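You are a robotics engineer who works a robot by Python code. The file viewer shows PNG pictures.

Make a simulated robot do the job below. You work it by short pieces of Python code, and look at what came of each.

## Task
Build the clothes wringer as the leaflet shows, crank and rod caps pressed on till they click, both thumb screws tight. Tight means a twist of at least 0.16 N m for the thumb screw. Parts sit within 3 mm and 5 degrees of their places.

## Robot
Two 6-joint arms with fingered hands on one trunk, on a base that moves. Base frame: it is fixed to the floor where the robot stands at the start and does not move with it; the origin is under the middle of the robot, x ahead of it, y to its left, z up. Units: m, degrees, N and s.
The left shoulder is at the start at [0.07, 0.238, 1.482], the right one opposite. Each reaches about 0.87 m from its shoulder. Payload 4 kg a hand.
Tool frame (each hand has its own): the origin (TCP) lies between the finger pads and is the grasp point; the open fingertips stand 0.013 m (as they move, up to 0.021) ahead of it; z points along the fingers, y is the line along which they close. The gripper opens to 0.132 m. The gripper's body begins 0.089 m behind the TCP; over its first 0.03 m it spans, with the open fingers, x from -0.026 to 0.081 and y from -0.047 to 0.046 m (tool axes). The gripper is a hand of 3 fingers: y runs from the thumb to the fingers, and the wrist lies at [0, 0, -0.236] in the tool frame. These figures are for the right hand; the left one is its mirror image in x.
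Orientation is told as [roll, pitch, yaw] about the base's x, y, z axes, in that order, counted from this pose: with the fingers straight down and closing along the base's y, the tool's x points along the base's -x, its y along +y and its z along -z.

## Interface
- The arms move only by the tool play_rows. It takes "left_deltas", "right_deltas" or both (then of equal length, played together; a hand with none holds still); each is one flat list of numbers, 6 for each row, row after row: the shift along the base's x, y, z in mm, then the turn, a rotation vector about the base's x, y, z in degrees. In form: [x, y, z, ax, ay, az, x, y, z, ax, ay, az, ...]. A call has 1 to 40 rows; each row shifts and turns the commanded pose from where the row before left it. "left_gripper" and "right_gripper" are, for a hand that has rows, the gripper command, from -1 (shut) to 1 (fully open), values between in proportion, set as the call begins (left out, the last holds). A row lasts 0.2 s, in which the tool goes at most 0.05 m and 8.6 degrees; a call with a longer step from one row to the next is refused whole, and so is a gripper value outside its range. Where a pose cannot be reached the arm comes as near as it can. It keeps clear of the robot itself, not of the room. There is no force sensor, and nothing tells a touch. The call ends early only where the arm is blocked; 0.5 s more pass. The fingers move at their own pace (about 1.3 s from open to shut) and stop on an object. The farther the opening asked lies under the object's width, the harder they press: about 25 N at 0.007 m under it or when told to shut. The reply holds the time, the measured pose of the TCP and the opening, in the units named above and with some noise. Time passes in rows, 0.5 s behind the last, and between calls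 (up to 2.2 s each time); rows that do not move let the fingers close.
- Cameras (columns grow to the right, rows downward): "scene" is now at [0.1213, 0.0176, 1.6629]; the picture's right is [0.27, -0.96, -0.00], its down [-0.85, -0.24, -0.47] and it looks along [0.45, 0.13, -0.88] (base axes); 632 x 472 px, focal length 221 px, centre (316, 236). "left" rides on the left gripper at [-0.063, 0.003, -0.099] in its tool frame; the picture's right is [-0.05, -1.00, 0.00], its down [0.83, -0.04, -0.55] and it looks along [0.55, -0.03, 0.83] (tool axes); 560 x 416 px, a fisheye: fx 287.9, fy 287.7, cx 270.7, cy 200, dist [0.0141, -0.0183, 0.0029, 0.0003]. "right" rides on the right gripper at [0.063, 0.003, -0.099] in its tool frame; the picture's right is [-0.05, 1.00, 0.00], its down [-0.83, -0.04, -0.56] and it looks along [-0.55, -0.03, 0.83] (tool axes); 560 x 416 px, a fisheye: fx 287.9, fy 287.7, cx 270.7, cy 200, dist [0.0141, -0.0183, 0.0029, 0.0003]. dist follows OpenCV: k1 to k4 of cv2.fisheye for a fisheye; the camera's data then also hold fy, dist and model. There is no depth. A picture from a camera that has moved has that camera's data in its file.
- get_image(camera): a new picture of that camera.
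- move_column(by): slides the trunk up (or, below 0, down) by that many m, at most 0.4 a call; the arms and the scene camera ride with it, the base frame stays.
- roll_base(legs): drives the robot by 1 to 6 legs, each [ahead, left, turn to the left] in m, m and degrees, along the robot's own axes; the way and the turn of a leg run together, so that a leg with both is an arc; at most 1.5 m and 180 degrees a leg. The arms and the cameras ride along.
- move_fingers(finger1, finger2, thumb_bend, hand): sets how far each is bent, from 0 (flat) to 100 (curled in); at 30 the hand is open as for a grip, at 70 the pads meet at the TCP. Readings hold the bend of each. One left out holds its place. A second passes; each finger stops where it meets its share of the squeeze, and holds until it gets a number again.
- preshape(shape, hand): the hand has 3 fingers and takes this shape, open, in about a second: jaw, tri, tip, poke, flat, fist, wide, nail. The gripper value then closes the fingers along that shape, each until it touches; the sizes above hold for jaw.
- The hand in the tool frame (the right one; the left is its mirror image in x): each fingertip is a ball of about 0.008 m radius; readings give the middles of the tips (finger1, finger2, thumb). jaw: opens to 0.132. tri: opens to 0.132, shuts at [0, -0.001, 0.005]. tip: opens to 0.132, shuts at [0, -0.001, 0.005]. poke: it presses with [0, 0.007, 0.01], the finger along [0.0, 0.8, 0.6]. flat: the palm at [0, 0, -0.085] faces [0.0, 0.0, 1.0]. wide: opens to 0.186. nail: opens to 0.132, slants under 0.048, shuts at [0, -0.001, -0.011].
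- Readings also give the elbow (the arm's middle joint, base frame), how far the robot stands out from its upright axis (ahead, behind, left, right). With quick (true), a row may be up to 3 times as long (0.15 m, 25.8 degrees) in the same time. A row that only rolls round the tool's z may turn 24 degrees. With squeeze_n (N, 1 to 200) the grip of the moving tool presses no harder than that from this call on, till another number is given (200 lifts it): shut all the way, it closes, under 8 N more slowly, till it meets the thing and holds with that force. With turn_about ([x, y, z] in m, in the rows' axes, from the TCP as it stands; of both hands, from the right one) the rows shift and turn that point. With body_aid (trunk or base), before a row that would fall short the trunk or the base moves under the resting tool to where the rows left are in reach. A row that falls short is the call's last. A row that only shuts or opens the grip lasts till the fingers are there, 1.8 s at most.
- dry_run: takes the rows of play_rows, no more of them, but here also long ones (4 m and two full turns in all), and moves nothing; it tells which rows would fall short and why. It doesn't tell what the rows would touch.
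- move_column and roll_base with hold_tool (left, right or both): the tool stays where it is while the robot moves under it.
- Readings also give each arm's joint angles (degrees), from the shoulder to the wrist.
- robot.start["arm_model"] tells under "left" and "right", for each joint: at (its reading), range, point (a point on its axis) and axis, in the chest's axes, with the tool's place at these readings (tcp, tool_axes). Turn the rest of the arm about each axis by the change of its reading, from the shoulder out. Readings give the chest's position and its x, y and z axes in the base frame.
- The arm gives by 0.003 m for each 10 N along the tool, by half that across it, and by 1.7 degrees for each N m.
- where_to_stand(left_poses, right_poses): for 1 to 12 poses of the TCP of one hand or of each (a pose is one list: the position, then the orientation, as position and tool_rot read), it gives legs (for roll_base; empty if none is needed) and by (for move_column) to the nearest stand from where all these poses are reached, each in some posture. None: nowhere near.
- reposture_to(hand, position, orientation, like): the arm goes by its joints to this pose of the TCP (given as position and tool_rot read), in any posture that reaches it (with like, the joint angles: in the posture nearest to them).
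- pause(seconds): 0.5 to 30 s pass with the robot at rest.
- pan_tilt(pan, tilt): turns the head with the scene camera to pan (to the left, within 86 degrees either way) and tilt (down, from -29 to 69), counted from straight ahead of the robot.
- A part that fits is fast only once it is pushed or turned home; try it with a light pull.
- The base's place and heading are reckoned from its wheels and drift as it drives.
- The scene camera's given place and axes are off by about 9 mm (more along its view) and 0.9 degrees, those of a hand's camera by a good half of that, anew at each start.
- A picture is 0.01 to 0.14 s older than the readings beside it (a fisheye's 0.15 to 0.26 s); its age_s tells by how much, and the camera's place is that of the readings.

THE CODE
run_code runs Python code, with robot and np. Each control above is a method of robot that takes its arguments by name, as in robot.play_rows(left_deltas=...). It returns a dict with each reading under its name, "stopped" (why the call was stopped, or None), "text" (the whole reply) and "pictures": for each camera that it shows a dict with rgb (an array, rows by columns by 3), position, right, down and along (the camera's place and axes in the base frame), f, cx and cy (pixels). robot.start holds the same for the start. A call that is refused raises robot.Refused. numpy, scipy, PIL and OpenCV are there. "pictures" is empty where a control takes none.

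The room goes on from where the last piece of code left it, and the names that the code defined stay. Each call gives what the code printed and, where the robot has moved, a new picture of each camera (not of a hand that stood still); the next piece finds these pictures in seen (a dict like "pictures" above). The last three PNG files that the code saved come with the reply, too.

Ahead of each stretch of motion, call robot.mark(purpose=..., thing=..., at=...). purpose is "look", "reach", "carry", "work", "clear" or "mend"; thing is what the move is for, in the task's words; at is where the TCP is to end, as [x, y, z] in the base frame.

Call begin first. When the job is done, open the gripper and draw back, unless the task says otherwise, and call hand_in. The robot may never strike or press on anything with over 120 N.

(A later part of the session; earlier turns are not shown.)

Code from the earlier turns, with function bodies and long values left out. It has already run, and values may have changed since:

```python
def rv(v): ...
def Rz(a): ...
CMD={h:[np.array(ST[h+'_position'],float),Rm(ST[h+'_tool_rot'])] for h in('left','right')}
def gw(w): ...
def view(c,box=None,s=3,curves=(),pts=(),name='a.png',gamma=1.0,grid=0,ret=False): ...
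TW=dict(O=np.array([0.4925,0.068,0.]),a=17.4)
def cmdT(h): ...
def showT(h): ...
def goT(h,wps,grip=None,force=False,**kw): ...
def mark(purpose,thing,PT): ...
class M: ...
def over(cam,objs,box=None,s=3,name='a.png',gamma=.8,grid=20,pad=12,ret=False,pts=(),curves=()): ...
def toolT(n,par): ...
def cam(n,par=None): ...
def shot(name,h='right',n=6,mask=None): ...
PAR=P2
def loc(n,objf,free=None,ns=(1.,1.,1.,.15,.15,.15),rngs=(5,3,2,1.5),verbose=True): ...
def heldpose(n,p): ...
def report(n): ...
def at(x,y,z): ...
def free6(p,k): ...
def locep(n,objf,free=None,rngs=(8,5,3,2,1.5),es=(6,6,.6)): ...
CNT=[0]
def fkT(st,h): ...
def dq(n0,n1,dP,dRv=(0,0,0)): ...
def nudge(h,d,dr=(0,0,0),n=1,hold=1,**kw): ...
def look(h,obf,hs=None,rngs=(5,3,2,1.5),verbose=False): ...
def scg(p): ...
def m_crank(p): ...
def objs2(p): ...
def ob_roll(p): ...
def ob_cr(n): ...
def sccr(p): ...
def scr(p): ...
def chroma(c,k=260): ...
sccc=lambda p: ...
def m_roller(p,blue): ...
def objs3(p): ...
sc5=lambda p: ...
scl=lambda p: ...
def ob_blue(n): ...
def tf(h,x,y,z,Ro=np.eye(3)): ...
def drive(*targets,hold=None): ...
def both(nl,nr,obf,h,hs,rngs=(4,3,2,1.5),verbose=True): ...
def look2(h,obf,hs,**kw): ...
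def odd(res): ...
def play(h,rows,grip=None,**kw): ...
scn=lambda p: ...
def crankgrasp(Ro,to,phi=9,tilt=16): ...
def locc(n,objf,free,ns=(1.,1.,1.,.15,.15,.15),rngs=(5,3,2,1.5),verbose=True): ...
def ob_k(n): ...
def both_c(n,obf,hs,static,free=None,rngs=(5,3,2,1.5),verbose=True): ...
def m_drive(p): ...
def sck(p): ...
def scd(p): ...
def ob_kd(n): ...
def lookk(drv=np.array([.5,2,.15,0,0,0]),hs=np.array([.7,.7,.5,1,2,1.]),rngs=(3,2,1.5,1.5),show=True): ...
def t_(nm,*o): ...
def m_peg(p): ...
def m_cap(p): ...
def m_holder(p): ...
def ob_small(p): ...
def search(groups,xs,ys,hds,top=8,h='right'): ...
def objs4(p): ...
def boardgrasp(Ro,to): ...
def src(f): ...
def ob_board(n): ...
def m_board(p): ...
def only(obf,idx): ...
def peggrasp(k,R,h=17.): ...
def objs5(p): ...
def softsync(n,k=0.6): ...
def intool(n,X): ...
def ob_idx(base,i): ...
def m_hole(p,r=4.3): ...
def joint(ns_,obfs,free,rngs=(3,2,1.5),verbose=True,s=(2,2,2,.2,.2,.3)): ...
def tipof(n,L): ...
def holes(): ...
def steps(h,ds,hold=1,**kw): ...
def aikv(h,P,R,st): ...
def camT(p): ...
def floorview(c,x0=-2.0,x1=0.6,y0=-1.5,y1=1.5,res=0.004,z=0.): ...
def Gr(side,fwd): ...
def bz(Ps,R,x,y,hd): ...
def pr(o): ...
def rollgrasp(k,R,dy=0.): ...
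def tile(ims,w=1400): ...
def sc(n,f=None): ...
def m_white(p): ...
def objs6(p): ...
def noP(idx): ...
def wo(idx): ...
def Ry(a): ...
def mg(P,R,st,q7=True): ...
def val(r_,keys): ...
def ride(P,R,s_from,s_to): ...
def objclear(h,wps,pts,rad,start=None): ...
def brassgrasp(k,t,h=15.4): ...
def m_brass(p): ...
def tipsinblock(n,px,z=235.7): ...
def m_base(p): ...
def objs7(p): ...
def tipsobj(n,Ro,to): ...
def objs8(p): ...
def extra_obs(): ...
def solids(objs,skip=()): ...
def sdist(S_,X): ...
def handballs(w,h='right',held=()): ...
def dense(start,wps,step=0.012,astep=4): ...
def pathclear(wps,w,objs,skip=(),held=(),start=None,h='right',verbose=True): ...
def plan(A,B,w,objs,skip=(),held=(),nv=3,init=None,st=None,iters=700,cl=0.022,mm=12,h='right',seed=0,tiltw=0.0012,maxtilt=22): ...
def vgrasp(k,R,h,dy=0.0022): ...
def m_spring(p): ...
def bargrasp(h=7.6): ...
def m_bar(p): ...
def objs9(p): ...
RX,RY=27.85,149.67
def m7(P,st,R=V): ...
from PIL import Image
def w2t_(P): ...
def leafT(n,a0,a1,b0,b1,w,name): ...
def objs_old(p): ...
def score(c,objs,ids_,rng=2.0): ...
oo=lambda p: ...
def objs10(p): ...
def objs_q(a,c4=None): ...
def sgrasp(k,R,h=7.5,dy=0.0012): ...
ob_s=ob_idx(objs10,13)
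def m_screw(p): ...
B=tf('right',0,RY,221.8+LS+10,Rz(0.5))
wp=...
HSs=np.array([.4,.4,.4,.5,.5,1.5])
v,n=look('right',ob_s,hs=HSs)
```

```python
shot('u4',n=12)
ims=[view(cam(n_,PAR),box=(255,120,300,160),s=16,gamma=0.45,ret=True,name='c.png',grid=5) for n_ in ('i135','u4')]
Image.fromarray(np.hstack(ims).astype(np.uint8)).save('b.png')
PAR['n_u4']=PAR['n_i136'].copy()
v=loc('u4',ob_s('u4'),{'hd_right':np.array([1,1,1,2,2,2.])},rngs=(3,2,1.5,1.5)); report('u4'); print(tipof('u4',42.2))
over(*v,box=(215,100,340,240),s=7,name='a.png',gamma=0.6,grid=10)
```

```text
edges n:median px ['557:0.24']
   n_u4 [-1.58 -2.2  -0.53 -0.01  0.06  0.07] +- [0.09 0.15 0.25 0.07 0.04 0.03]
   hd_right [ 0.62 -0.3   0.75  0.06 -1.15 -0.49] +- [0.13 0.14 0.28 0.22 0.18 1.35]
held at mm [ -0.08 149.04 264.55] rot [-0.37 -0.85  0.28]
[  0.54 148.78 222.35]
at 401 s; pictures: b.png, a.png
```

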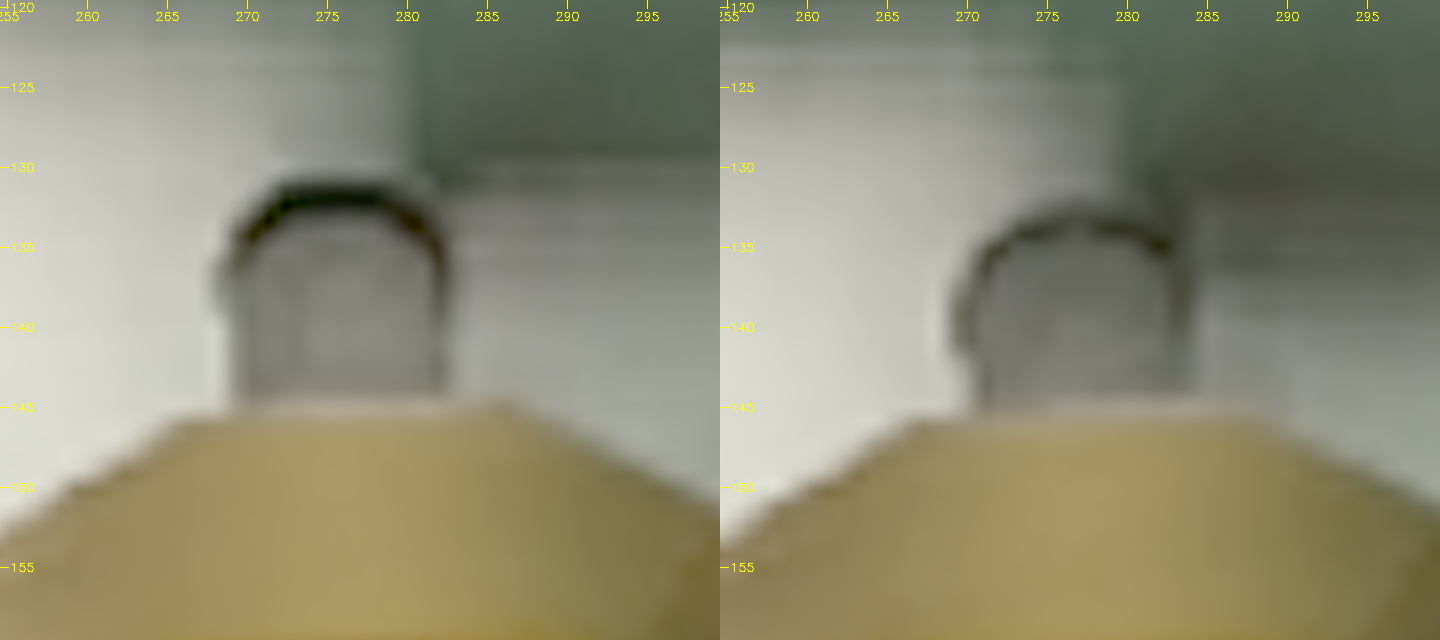

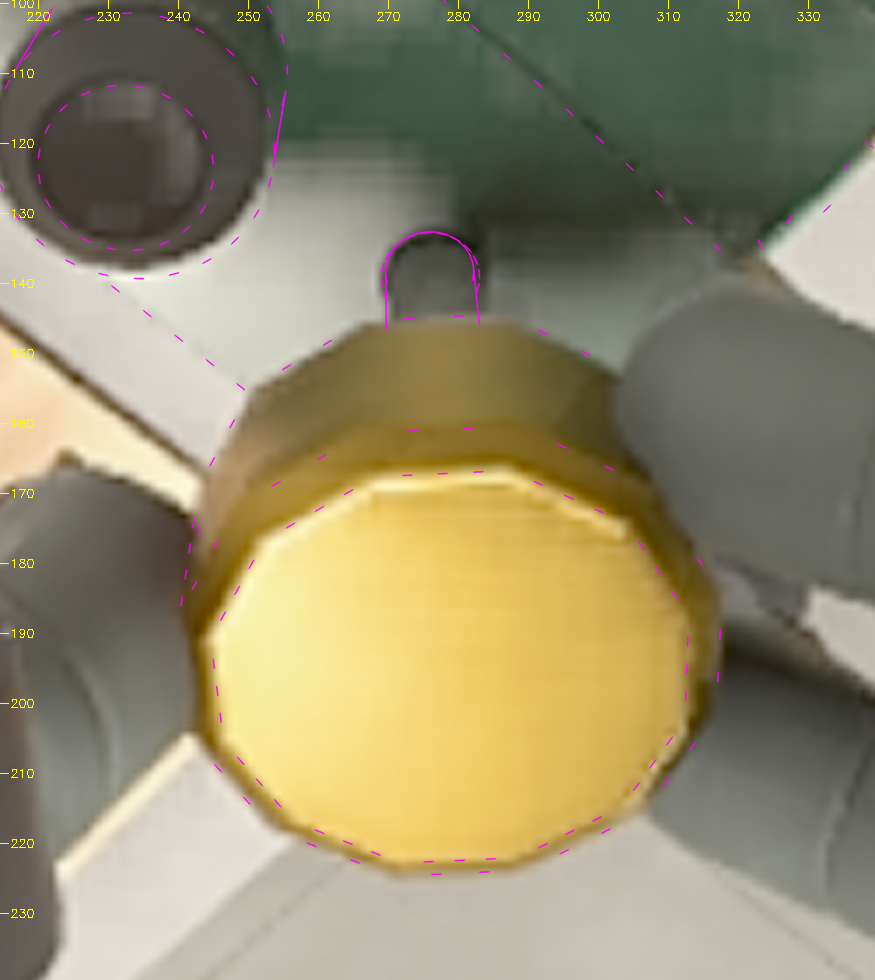

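```python
def axis_in_tool(n,hole):
    P,R=toolT(n,PAR); Ro,to=heldpose(n,PAR); X=to+Ro@np.array([0,0,0.0075]); Y=np.r_[hole[:2],X[2]]
    return np.round(R.T@(X-P)*1000,2),np.round(R.T@(Y-P)*1000,2),np.round(np.degrees(R[:2,2]),2)
HL=at(0,149.35,0)
print(axis_in_tool('u4',HL), np.round(np.degrees(cmdT('right')[1][:2,2]),2))
def turnrows(deg,step,off=(0,0),dz=0.,h='right'):
    """clockwise seen from above = positive roll about the tool's z (which points down)"""
    n_=int(np.ceil(abs(deg)/step-1e-9)); R=CMD[h][1].copy(); o=np.array([off[0],off[1],0.]); rows=[]
    for i in range(n_):
        w=R[:,2]*deg/n_; R2=rv(w)@R; d=R@o-R2@o+np.array([0,0,dz/n_]); rows.append([*d,*w]); R=R2
    return rows
rows=turnrows(90,15,off=(0,0.6),dz=0.5)
print(robot.dry_run(right_deltas=[float(x) for r_ in rows for x in r_])['text'][:300])
mark('work','thumb screw',at(0,RY,272))
try:
    play('right',rows+[[0]*6]*2); showT('right')
except robot.Refused as e: print('refused',e)
v,n=look('right',ob_s,hs=np.array([1,1,1,1.5,1.5,4])); print('tip',tipof(n,42.2),axis_in_tool(n,HL))
over(*v,box=(180,60,380,250),s=5,name='a.png',gamma=0.7)
```

```text
(array([0.09, 0.71, 3.56]), array([0.04, 0.39, 3.56]), array([-0.21,  0.33])) [-0.44  0.2 ]
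every row is in reach
right fingertips at the last pose, as now bent (base frame): [[0.426, 0.205, 1.05], [0.437, 0.227, 1.049], [0.467, 0.196, 1.051]]
right T pos [0.0012 0.1511 1.057 ] err mm [1.  2.  2.5] deg [-0.2 -0.   0.2] w 0.0256 bend [64.0, 63.0, 62.0] q [47.0, 8.4, 0.0, 47.6, 6.3, -94.8, -68.5] t 403.0
held at mm [ -0.63 148.88 265.7 ] rot [  0.03  -0.95 -87.43]
    i137 slip [ 0.1 -0.   0.6  0.9 -0.1  1.8] tool-cmd [-0.  -0.4  2.9]
tip [ -0.58 148.19 223.51] (array([0.29, 0.73, 2.96]), array([-0.4 ,  0.52,  2.95]), array([-0.21,  0.16]))
at 403 s; pictures: scene, right, a.png
```

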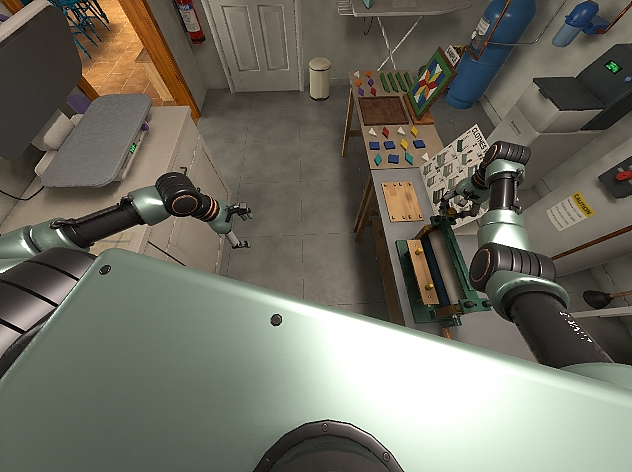

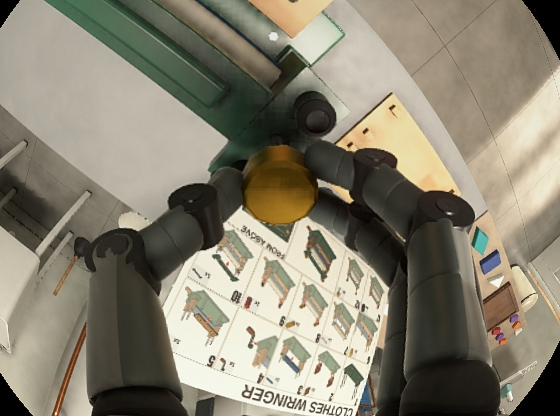

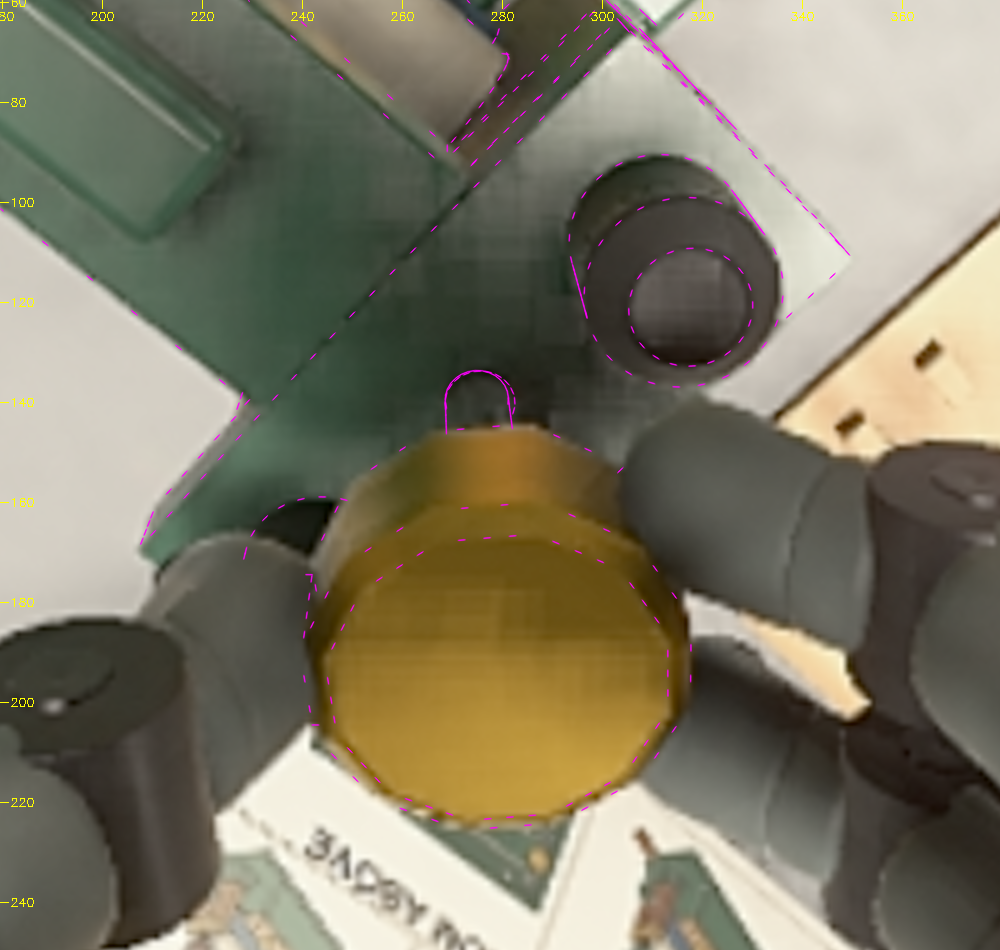

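```python
rows=turnrows(225,15,off=(0,0.5),dz=-0.5)
play('right',rows+[[0]*6]*2); showT('right')
v,n=look('right',ob_s,hs=np.array([1,1,1,1.5,1.5,4])); print('tip',tipof(n,42.2),axis_in_tool(n,HL))
over(*v,box=(180,60,380,250),s=5,name='a.png',gamma=0.7)
```

```text
right T pos [0.0016 0.1536 1.0548] err mm [1.8 3.6 0.8] deg [-0.2 -0.1 -0.3] w 0.0252 bend [64.0, 63.0, 62.0] q [46.7, 8.3, 0.0, 48.1, 6.1, -95.0, 157.1] t 406.5
held at mm [  0.92 149.43 261.88] rot [ 0.1  -0.64 45.44]
    i138 slip [ 0.3 -0.1  0.  -0.8 -0.1 -1.3] tool-cmd [ 0.6 -0.1 -0.4]
tip [  1.2  149.82 219.68] (array([0.51, 0.5 , 2.94]), array([-0.36,  0.52,  2.96]), array([-0.85,  0.03]))
at 407 s; pictures: scene, right, a.png
```

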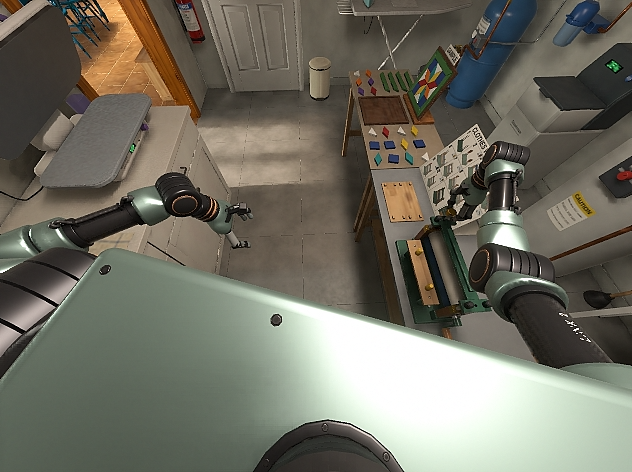

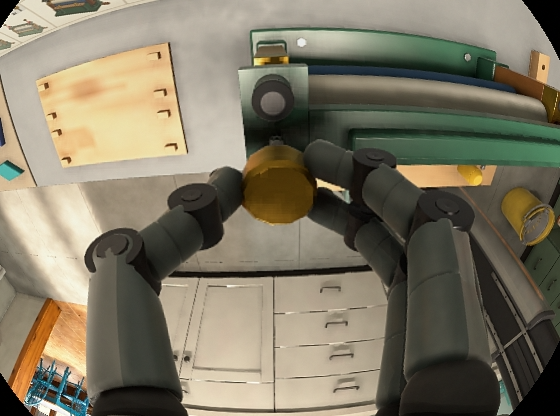

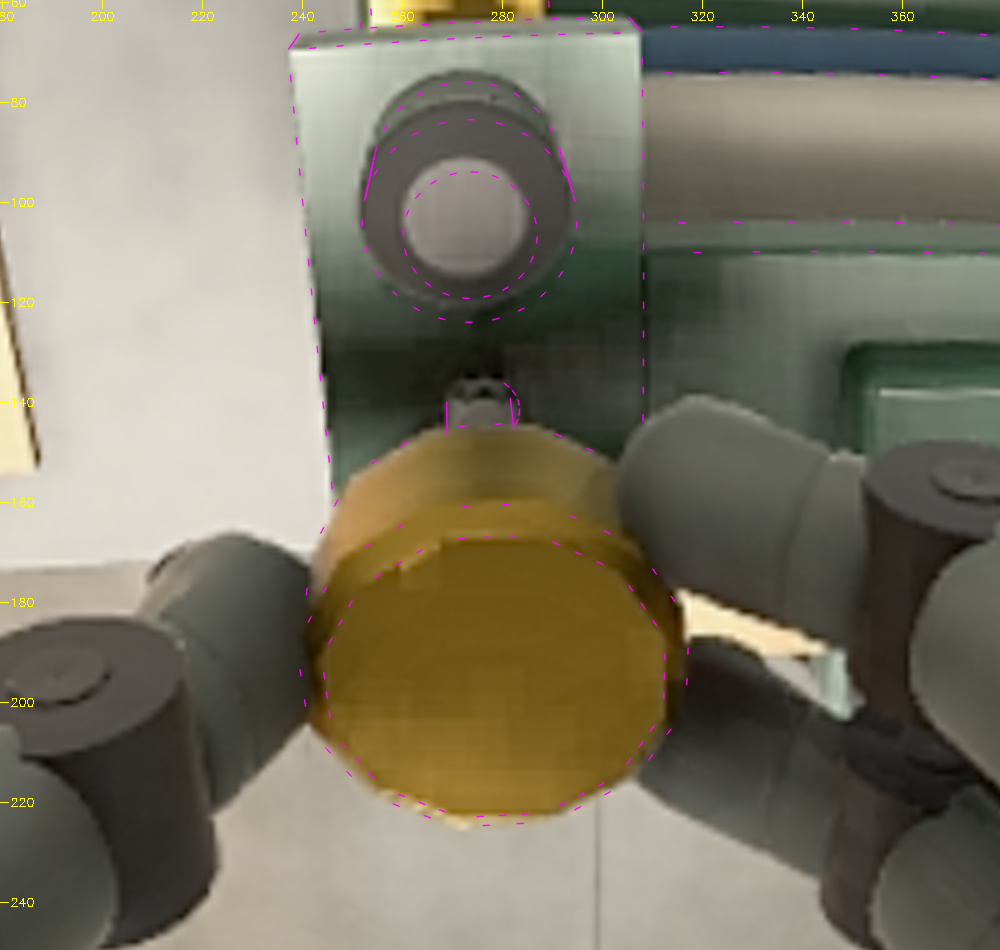

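```python
steps('right',[(0,0,-2.0)],hold=2)
v,n=look('right',ob_s,hs=np.array([.5,.5,.5,.7,.7,2])); print('tip',tipof(n,42.2),axis_in_tool(n,HL))
view(cam(n,PAR),box=(245,115,305,160),s=14,gamma=0.6,name='b.png',grid=5)
```

```text
right T pos [0.0016 0.1536 1.0545] err mm [1.8 3.6 2.5] deg [-0.1 -0.1 -0.2] w 0.0252 bend [64.0, 63.0, 62.0] q [46.8, 8.3, 0.0, 47.7, 6.1, -94.7, 157.0] t 407.2
held at mm [  1.12 152.06 262.71] rot [ 0.05 -0.53 45.58]
    i139 slip [-0.1  0.   0.2 -0.  -0.   0.2] tool-cmd [0.9 2.6 2.2]
tip [  1.37 152.37 220.51] (array([0.44, 0.51, 2.76]), array([-0.61,  3.18,  2.78]), array([-0.92, -0.06]))
at 407 s; pictures: scene, b.png
```

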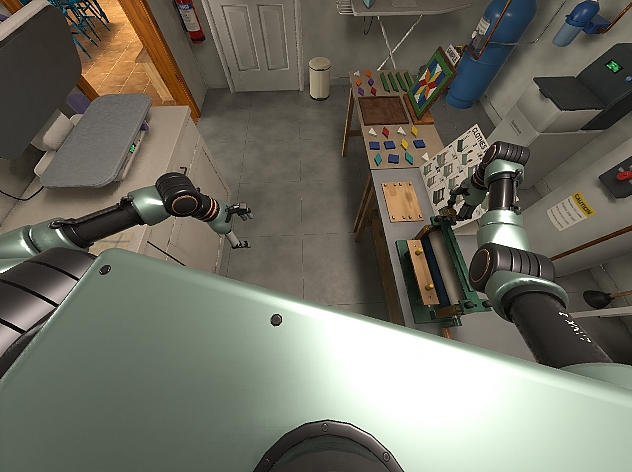

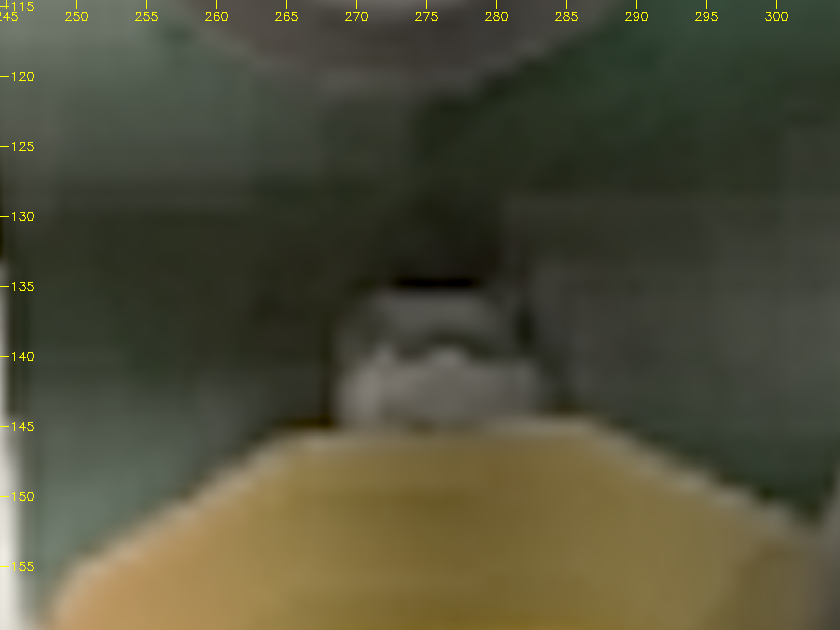

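```python
PAR['scr2']=np.array([0.2,149.4,261.9,0,0,45.4%30])
def regrip(back,dz,sq,w=0.046,shift=(0,0)):
    up=Rz(TW['a'])@np.array([shift[0],shift[1],dz])
    rows=[[*(up*0.6),0,0,0],[0]*6,[0]*6]
    r2=turnrows(-back,23.5); r2[0][:3]=list(np.array(r2[0][:3])+up*0.4)
    play('right',rows+r2,grip=gw(w)); showT('right')
def lookscr(k,hole,sig=(.4,.4,3,.5,.5,10),rngs=(5,3,2,1.5,1.5)):
    CNT[0]+=1; n='i%d'%CNT[0]; shot(n)
    loc(n,lambda p:[o for i,o in enumerate(objs10(p)) if i!={'scr1':12,'scr2':13}[k]]+[(Solid(objs10(p)[{'scr1':12,'scr2':13}[k]][0]),*free6(p,k))],ns=(2,2,2,.2,.2,.3),rngs=(8,5,3,2),verbose=False)
    v=loc(n,objs10,{k:(np.array(sig),PAR[k].copy())},ns=(2,2,2,.2,.2,.3),rngs=rngs,verbose=False)
    print(n,k,np.round(PAR[k],2),'in tool',intool(n,at(*PAR[k][:2],PAR[k][2]+7.5)),'tool-cmd',np.round((toolT(n,PAR)[0]-cmdT('right')[0])*1000,1)); return v,n
def Solid(m):
    s=M(); s.sol=m.sol; return s
regrip(300,3.6,15)
v,n=lookscr('scr2',HL); over(*v,box=(180,60,380,250),s=5,name='a.png',gamma=0.7)
```

```text
right T pos [-0.0003  0.1515  1.056 ] err mm [-0.1  1.6  0.4] deg [-0.4  0.  -0. ] w 0.0462 bend [56.0, 56.0, 56.0] q [46.9, 8.2, 0.0, 47.7, 6.0, -95.1, -143.3] t 410.9
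i140 scr2 [ -0.54 149.22 261.7   -0.04  -0.37  16.75] in tool [ 2.  -0.2  4.2] tool-cmd [-1.4  1.  -0.9]
at 411 s; pictures: scene, right, a.png
```

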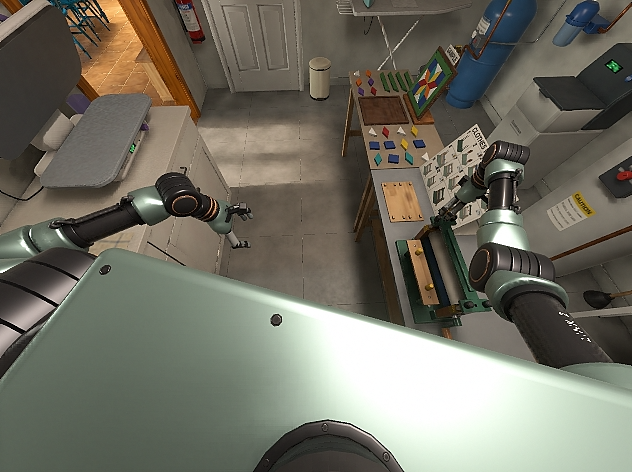

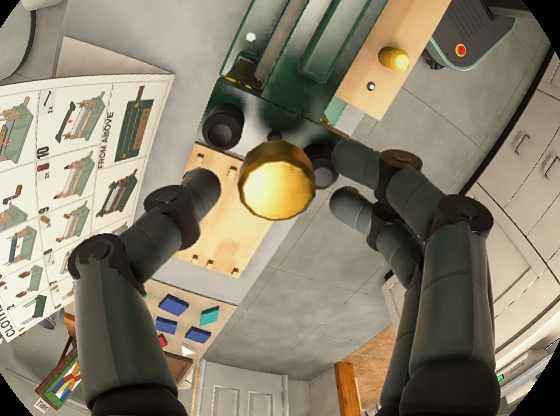

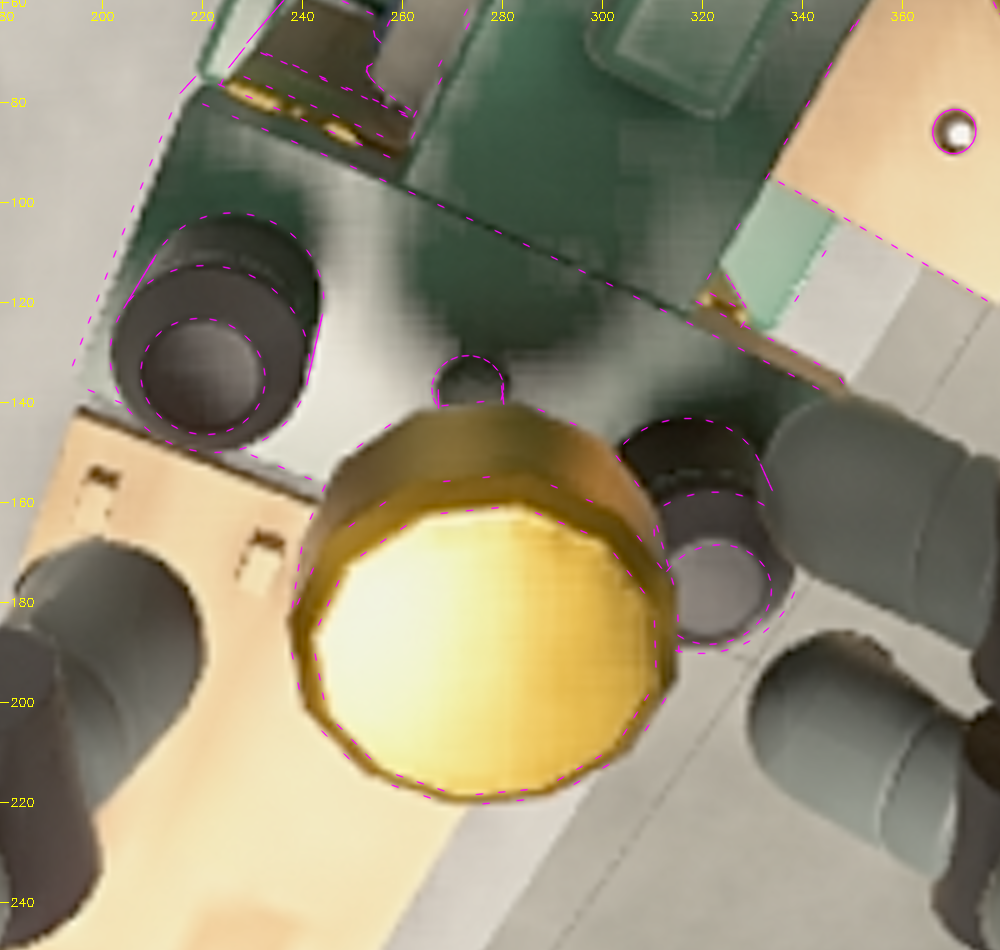

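```python
def gripturn(deg,dz,sq,shift=(0,0,0),off=(0,0.5),step=15,wait=4):
    d=Rz(TW['a'])@np.array(shift,float)
    play('right',[[*d,0,0,0]]+[[0]*6]*wait+turnrows(deg,step,off=off,dz=dz)+[[0]*6]*2,grip=-1,squeeze_n=sq); showT('right')
gripturn(285,-2.6,15,shift=(1.2,-1.0,0.3))
PAR['scr2'][2]-=2.5; PAR['scr2'][5]=(PAR['scr2'][5]-285)%30
v,n=lookscr('scr2',HL); over(*v,box=(180,60,380,250),s=5,name='a.png',gamma=0.7)
```

```text
right T pos [0.0019 0.1526 1.0536] err mm [1.5 3.4 0.3] deg [-0.  -0.4 -0.1] w 0.0246 bend [64.0, 63.0, 62.0] q [46.4, 8.4, 0.0, 48.4, 6.0, -94.7, 141.8] t 416.1
i141 scr2 [  0.07 149.12 257.72   0.29  -0.21   3.91] in tool [-1.1  0.7  5.2] tool-cmd [ 0.6  0.9 -1.6]
at 416 s; pictures: scene, right, a.png
```

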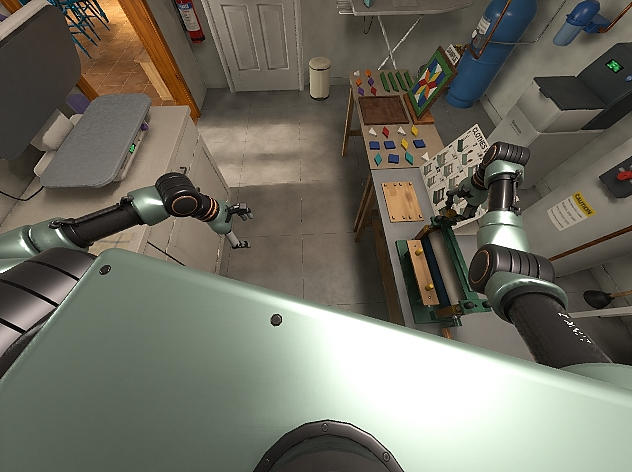

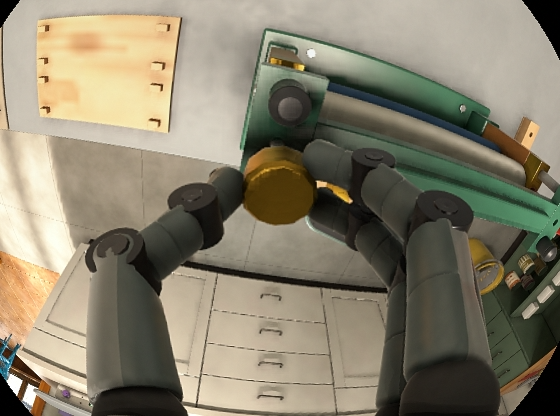

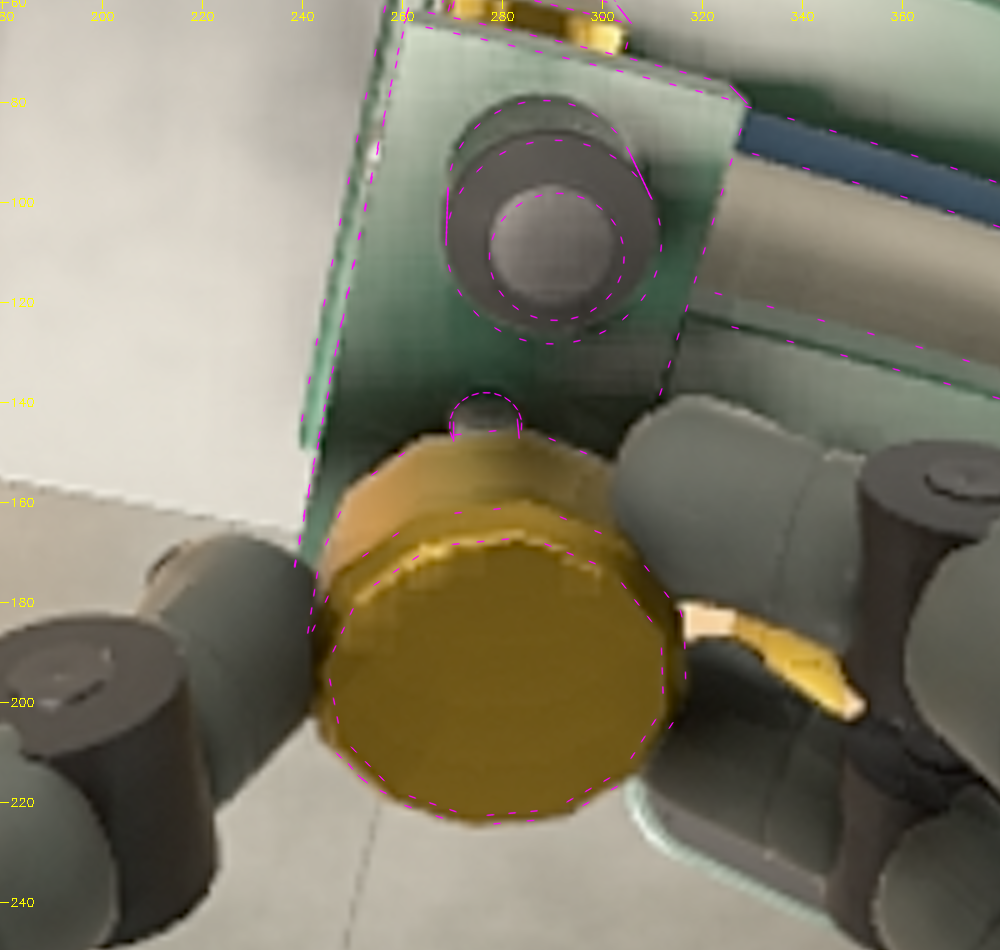

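```python
regrip(300,0.3,15)
v,n=lookscr('scr2',HL); a0=over(*v,box=(200,100,360,240),s=4,name='c.png',gamma=0.7,ret=True)
e=intool(n,at(*PAR['scr2'][:2],PAR['scr2'][2]+7.5)); R_=toolT(n,PAR)[1]; sh=R_@np.array([e[0]-0,e[1]-0.5,0])*0.6; print('shift',sh)
gripturn(165,-1.6,15,shift=(sh[0],sh[1],0))
PAR['scr2'][2]-=1.6; PAR['scr2'][5]=(PAR['scr2'][5]-165)%30
v,n=lookscr('scr2',HL); a1=over(*v,box=(200,100,360,240),s=4,name='c.png',gamma=0.7,ret=True)
Image.fromarray(np.hstack([a0,a1]).astype(np.uint8)).save('a.png')
```

```text
right T pos [0.0011 0.1513 1.0532] err mm [ 0.7  2.1 -0.4] deg [-0.3  0.3  0.1] w 0.0466 bend [56.0, 56.0, 56.0] q [46.7, 8.5, 0.0, 47.6, 6.4, -94.8, -158.6] t 420.6
i142 scr2 [ -0.13 149.1  260.17   0.31  -0.66   4.87] in tool [ 0.  -0.9  4.4] tool-cmd [-1.2 -0.6 -0.3]
shift [ 0.6337  0.5514 -0.0029]
right T pos [0.0012 0.1506 1.0529] err mm [0.8 1.6 0.9] deg [ 0.1 -0.3 -0. ] w 0.0239 bend [63.0, 63.0, 63.0] q [46.1, 8.4, 0.0, 48.6, 6.2, -94.7, 6.7] t 425.3
i143 scr2 [  0.05 149.73 260.85   0.13  -0.81  17.79] in tool [1.1 1.1 2.1] tool-cmd [-0.  -0.7 -0.3]
at 425 s; pictures: scene, right, a.png
```

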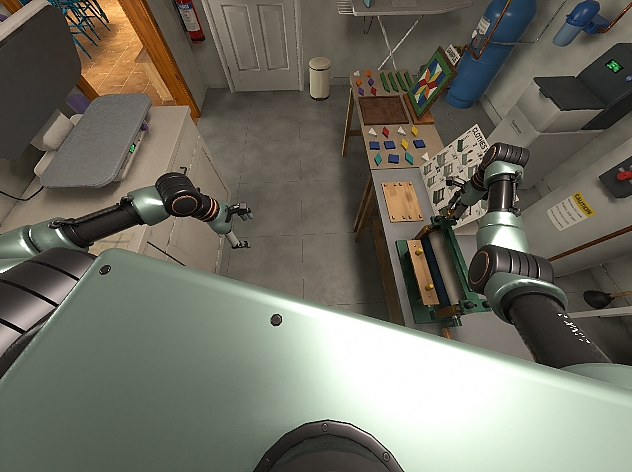

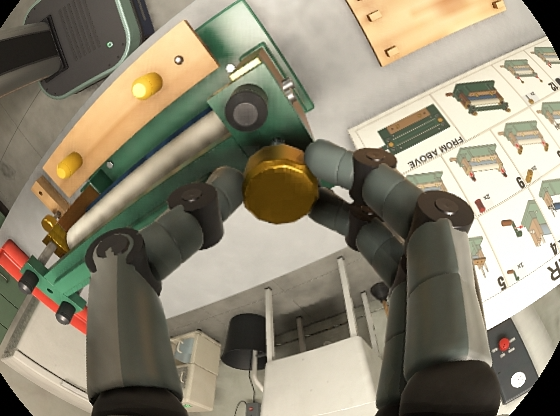

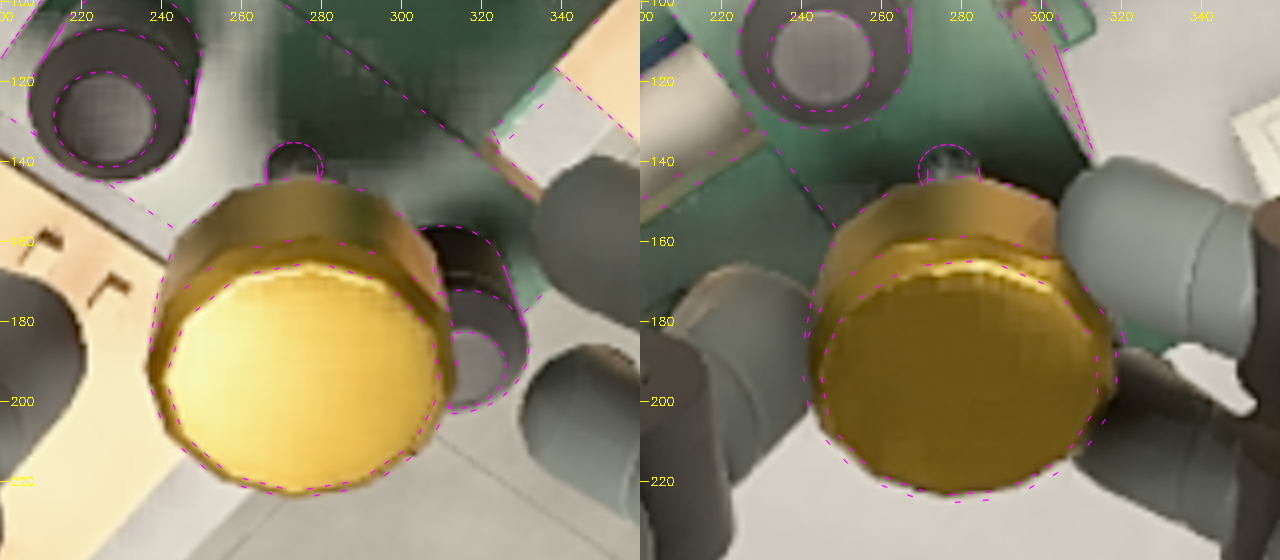

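```python
play('right',turnrows(135,15,off=(0,0.5),dz=-0.6)+[[0]*6]*2); showT('right')
PAR['scr2'][:3]=[0,149.3,259]; PAR['scr2'][5]=(PAR['scr2'][5]-135)%30; print('expect',PAR['scr2'][5])
v,n=lookscr('scr2',HL,sig=(.2,.2,3,.3,.3,10)); over(*v,box=(200,70,360,240),s=5,name='a.png',gamma=0.6)
view(cam(n,PAR),box=(230,120,330,235),s=8,gamma=0.6,name='b.png')
```

```text
right T pos [0.0021 0.1523 1.0531] err mm [1.6 2.4 1.7] deg [-0.2 -0.2 -0.2] w 0.0229 bend [64.0, 63.0, 63.0] q [46.5, 8.3, 0.0, 47.8, 5.9, -94.5, 141.8] t 427.6
expect 2.794275874299416
i144 scr2 [  0.17 149.08 257.19   0.28  -0.71   6.37] in tool [-0.2  0.6  4. ] tool-cmd [-0.4 -0.1 -1.4]
at 428 s; pictures: scene, right, a.png, b.png
```

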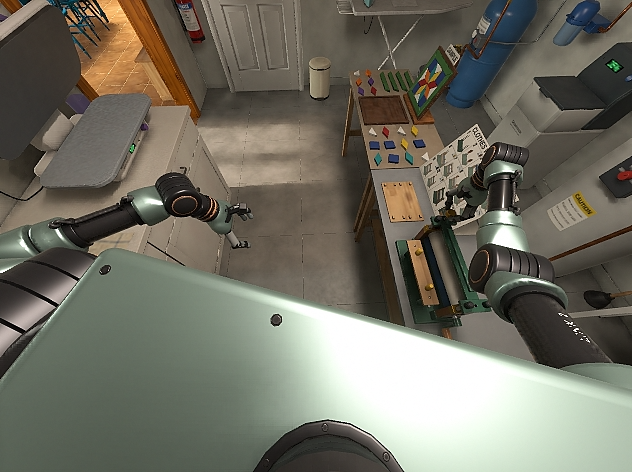

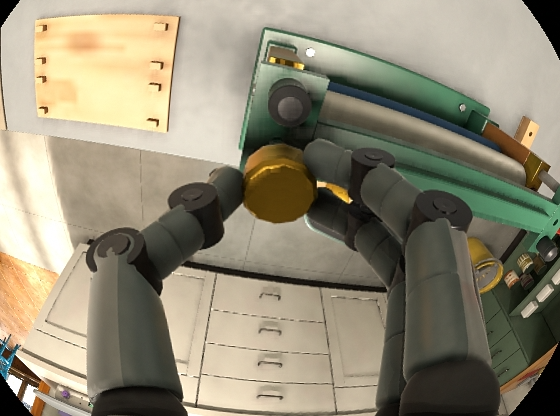

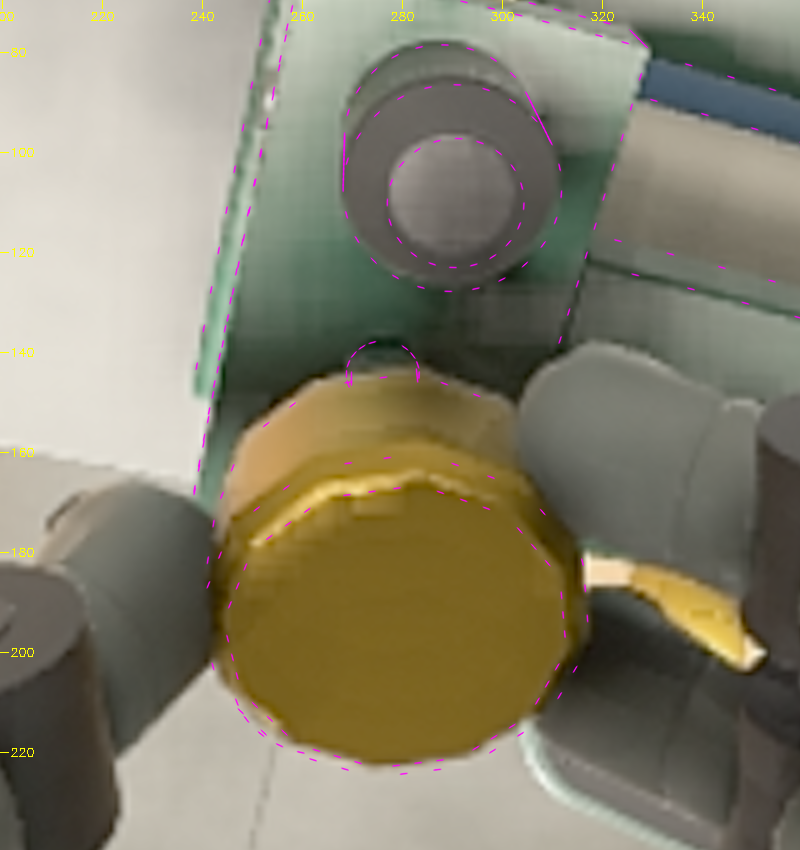

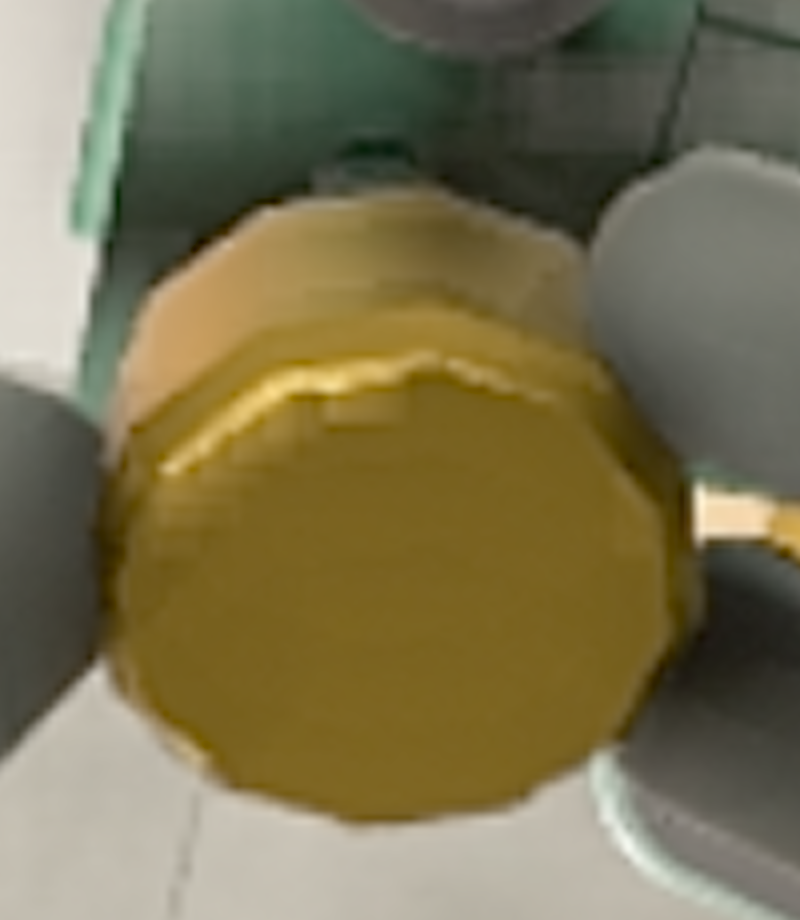

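```python
names=['i136','i137','i138','i140','i141','i142','i143','i144']
z0=[264.4,264,262,261.7,260,260.2,259.5,259]; a0_=[0.2,2.5,15.4,16.7,3.9,4.9,17.8,6.4]
for n_,z,a in zip(names,z0,a0_): PAR['sz_'+n_]=np.array([z,a])
PAR['sxy']=np.array([0,149.35,0,0])
def obs(n_,k='scr2'):
    def f(p):
        q=dict(p); q[k]=np.array([p['sxy'][0],p['sxy'][1],p['sz_'+n_][0],0,0,p['sz_'+n_][1]]); return objs10(q)
    return f
fr={'sz_'+n_:(np.array([3,6]),PAR['sz_'+n_].copy()) for n_ in names}
fr.update({'sxy':(np.array([1,1,0,0]),PAR['sxy'].copy()),'cap1':(np.array([1,1,1,0,0,0]),PAR['cap1'].copy()),'cap2':(np.array([1,1,1,0,0,0]),PAR['cap2'].copy()),'tb':(np.array([.5,.5,.7,.1,.1,.1]),PAR['tb'].copy())})
import time; t0=time.time()
vv=joint(names,[obs(n_) for n_ in names],fr,rngs=(3,2,1.5),verbose=False)
for k in fr: print(k,np.round(PAR[k],2))
print([np.round((toolT(n_,PAR)[0]-at(0,0,0))*1000,1) for n_ in names],time.time()-t0)
ims=[over(*v_,box=(215,75,335,235),s=3,name='c.png',gamma=0.6,ret=True) for v_ in vv]
Image.fromarray(np.vstack([np.hstack(ims[:4]),np.hstack(ims[4:])]).astype(np.uint8)).save('a.png')
```

```text
sz_i136 [264.56   0.67]
sz_i137 [264.61   1.64]
sz_i138 [260.86  13.38]
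sz_i140 [262.15  16.7 ]
sz_i141 [258.88   5.5 ]
sz_i142 [259.98   4.7 ]
sz_i143 [260.64  19.08]
sz_i144 [256.8    5.52]
sxy [  0.12 149.27   0.     0.  ]
cap1 [-27.56 149.87 222.81   0.     0.     0.  ]
cap2 [ 28.59 150.19 222.52   0.     0.     0.  ]
tb [ -0.11  -0.34 210.35  -0.02  -0.02  -0.14]
[array([  0.5, 149.8, 275.6]), array([  0.5, 148.6, 275.9]), array([  0.4, 149.9, 272.3]), array([ -0.8, 150.8, 274.1]), array([  1.3, 150.2, 270.3]), array([ -0.3, 148.7, 272. ]), array([  0.6, 148.3, 270.2]), array([  0.5, 150. , 268.6])] 59.651750326156616
at 428 s; pictures: a.png
```

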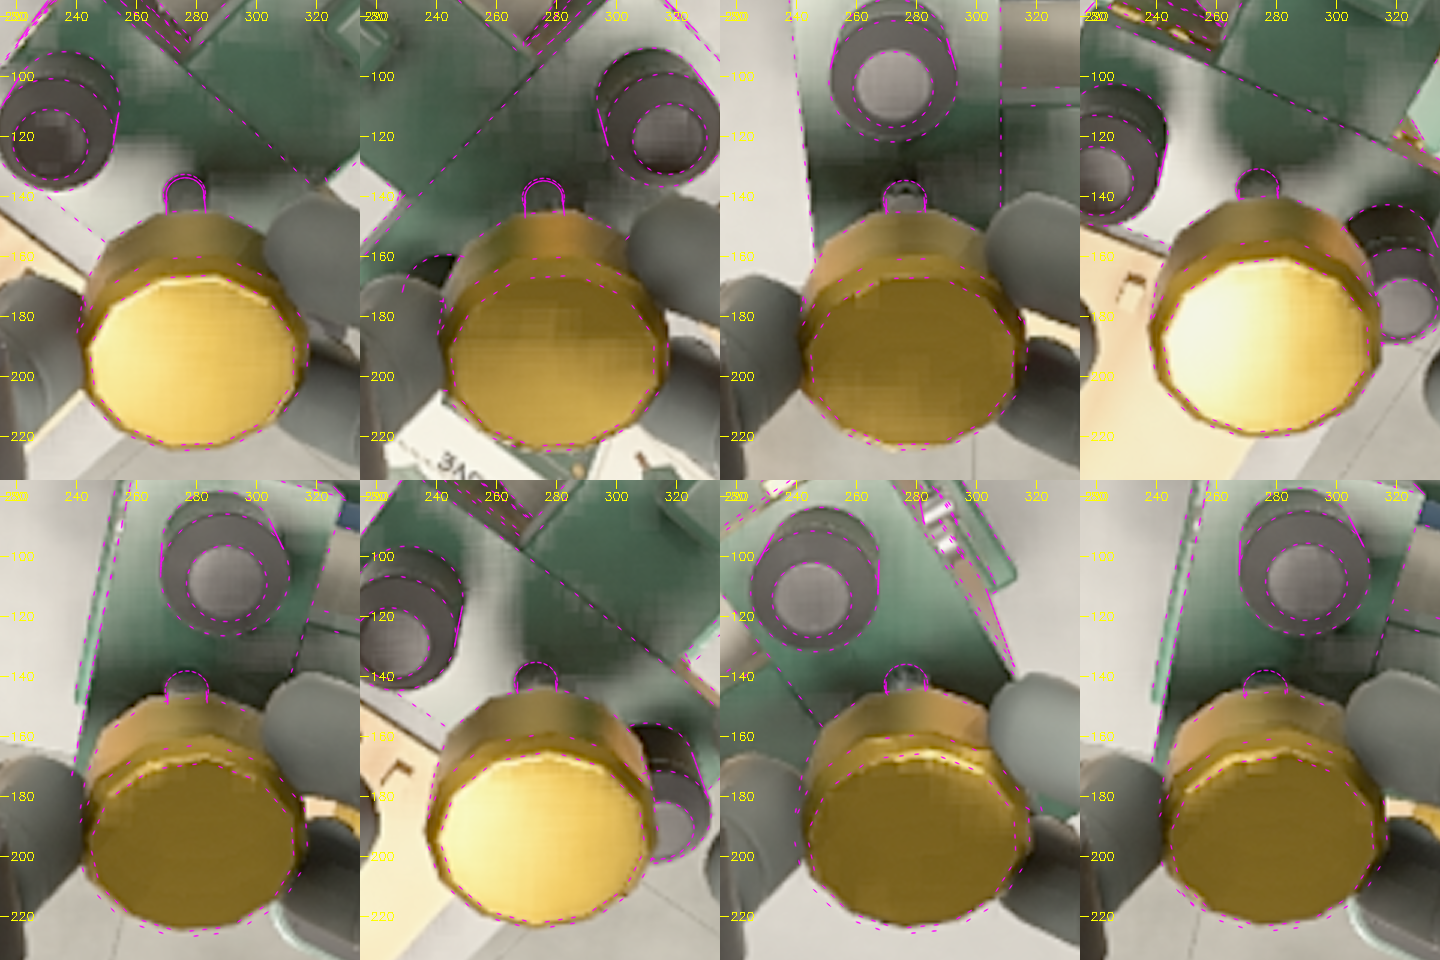

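```python
SG=(.2,.2,3,.1,.1,10)
PAR['scr2']=np.array([0.1,149.3,257.9,0,0,5.5])
regrip(300,1.6,15)
v,n=lookscr('scr2',HL,sig=SG); a0=over(*v,box=(200,100,360,240),s=4,name='c.png',gamma=0.7,ret=True)
e=intool(n,at(*PAR['scr2'][:2],PAR['scr2'][2]+7.5)); R_=toolT(n,PAR)[1]; sh=R_@np.array([e[0]-0,e[1]-0.5,0])*0.6; print('shift',sh)
gripturn(165,-1.2,15,shift=(sh[0],sh[1],0))
PAR['scr2'][:3]=[0.1,149.3,257]; PAR['scr2'][5]=(PAR['scr2'][5]-165)%30; print('expect',PAR['scr2'][5])
v,n=lookscr('scr2',HL,sig=SG); a1=over(*v,box=(200,100,360,240),s=4,name='c.png',gamma=0.7,ret=True)
Image.fromarray(np.hstack([a0,a1]).astype(np.uint8)).save('a.png')
```

```text
right T pos [0.0009 0.1515 1.0543] err mm [0.3 1.6 1.3] deg [-0.3  0.1  0.1] w 0.0457 bend [56.0, 56.0, 56.0] q [46.8, 8.4, 0.0, 47.4, 6.1, -94.7, -158.5] t 432.1
i145 scr2 [  0.15 149.28 257.16  -0.    -0.01   5.21] in tool [ 1.2 -0.7  6.8] tool-cmd [-1.7 -0.2 -0.3]
shift [ 1.0179 -0.0246 -0.0052]
right T pos [0.0019 0.1508 1.0528] err mm [0.9 1.7 1. ] deg [ 0.1 -0.1 -0.1] w 0.0241 bend [63.0, 63.0, 63.0] q [46.3, 8.5, 0.0, 48.2, 6.3, -94.6, 6.8] t 435.8
expect 20.211314895683046
i146 scr2 [  0.18 149.49 258.73  -0.01  -0.    20.45] in tool [1.2 0.9 4.3] tool-cmd [-0.2 -1.   0. ]
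at 436 s; pictures: scene, right, a.png
```

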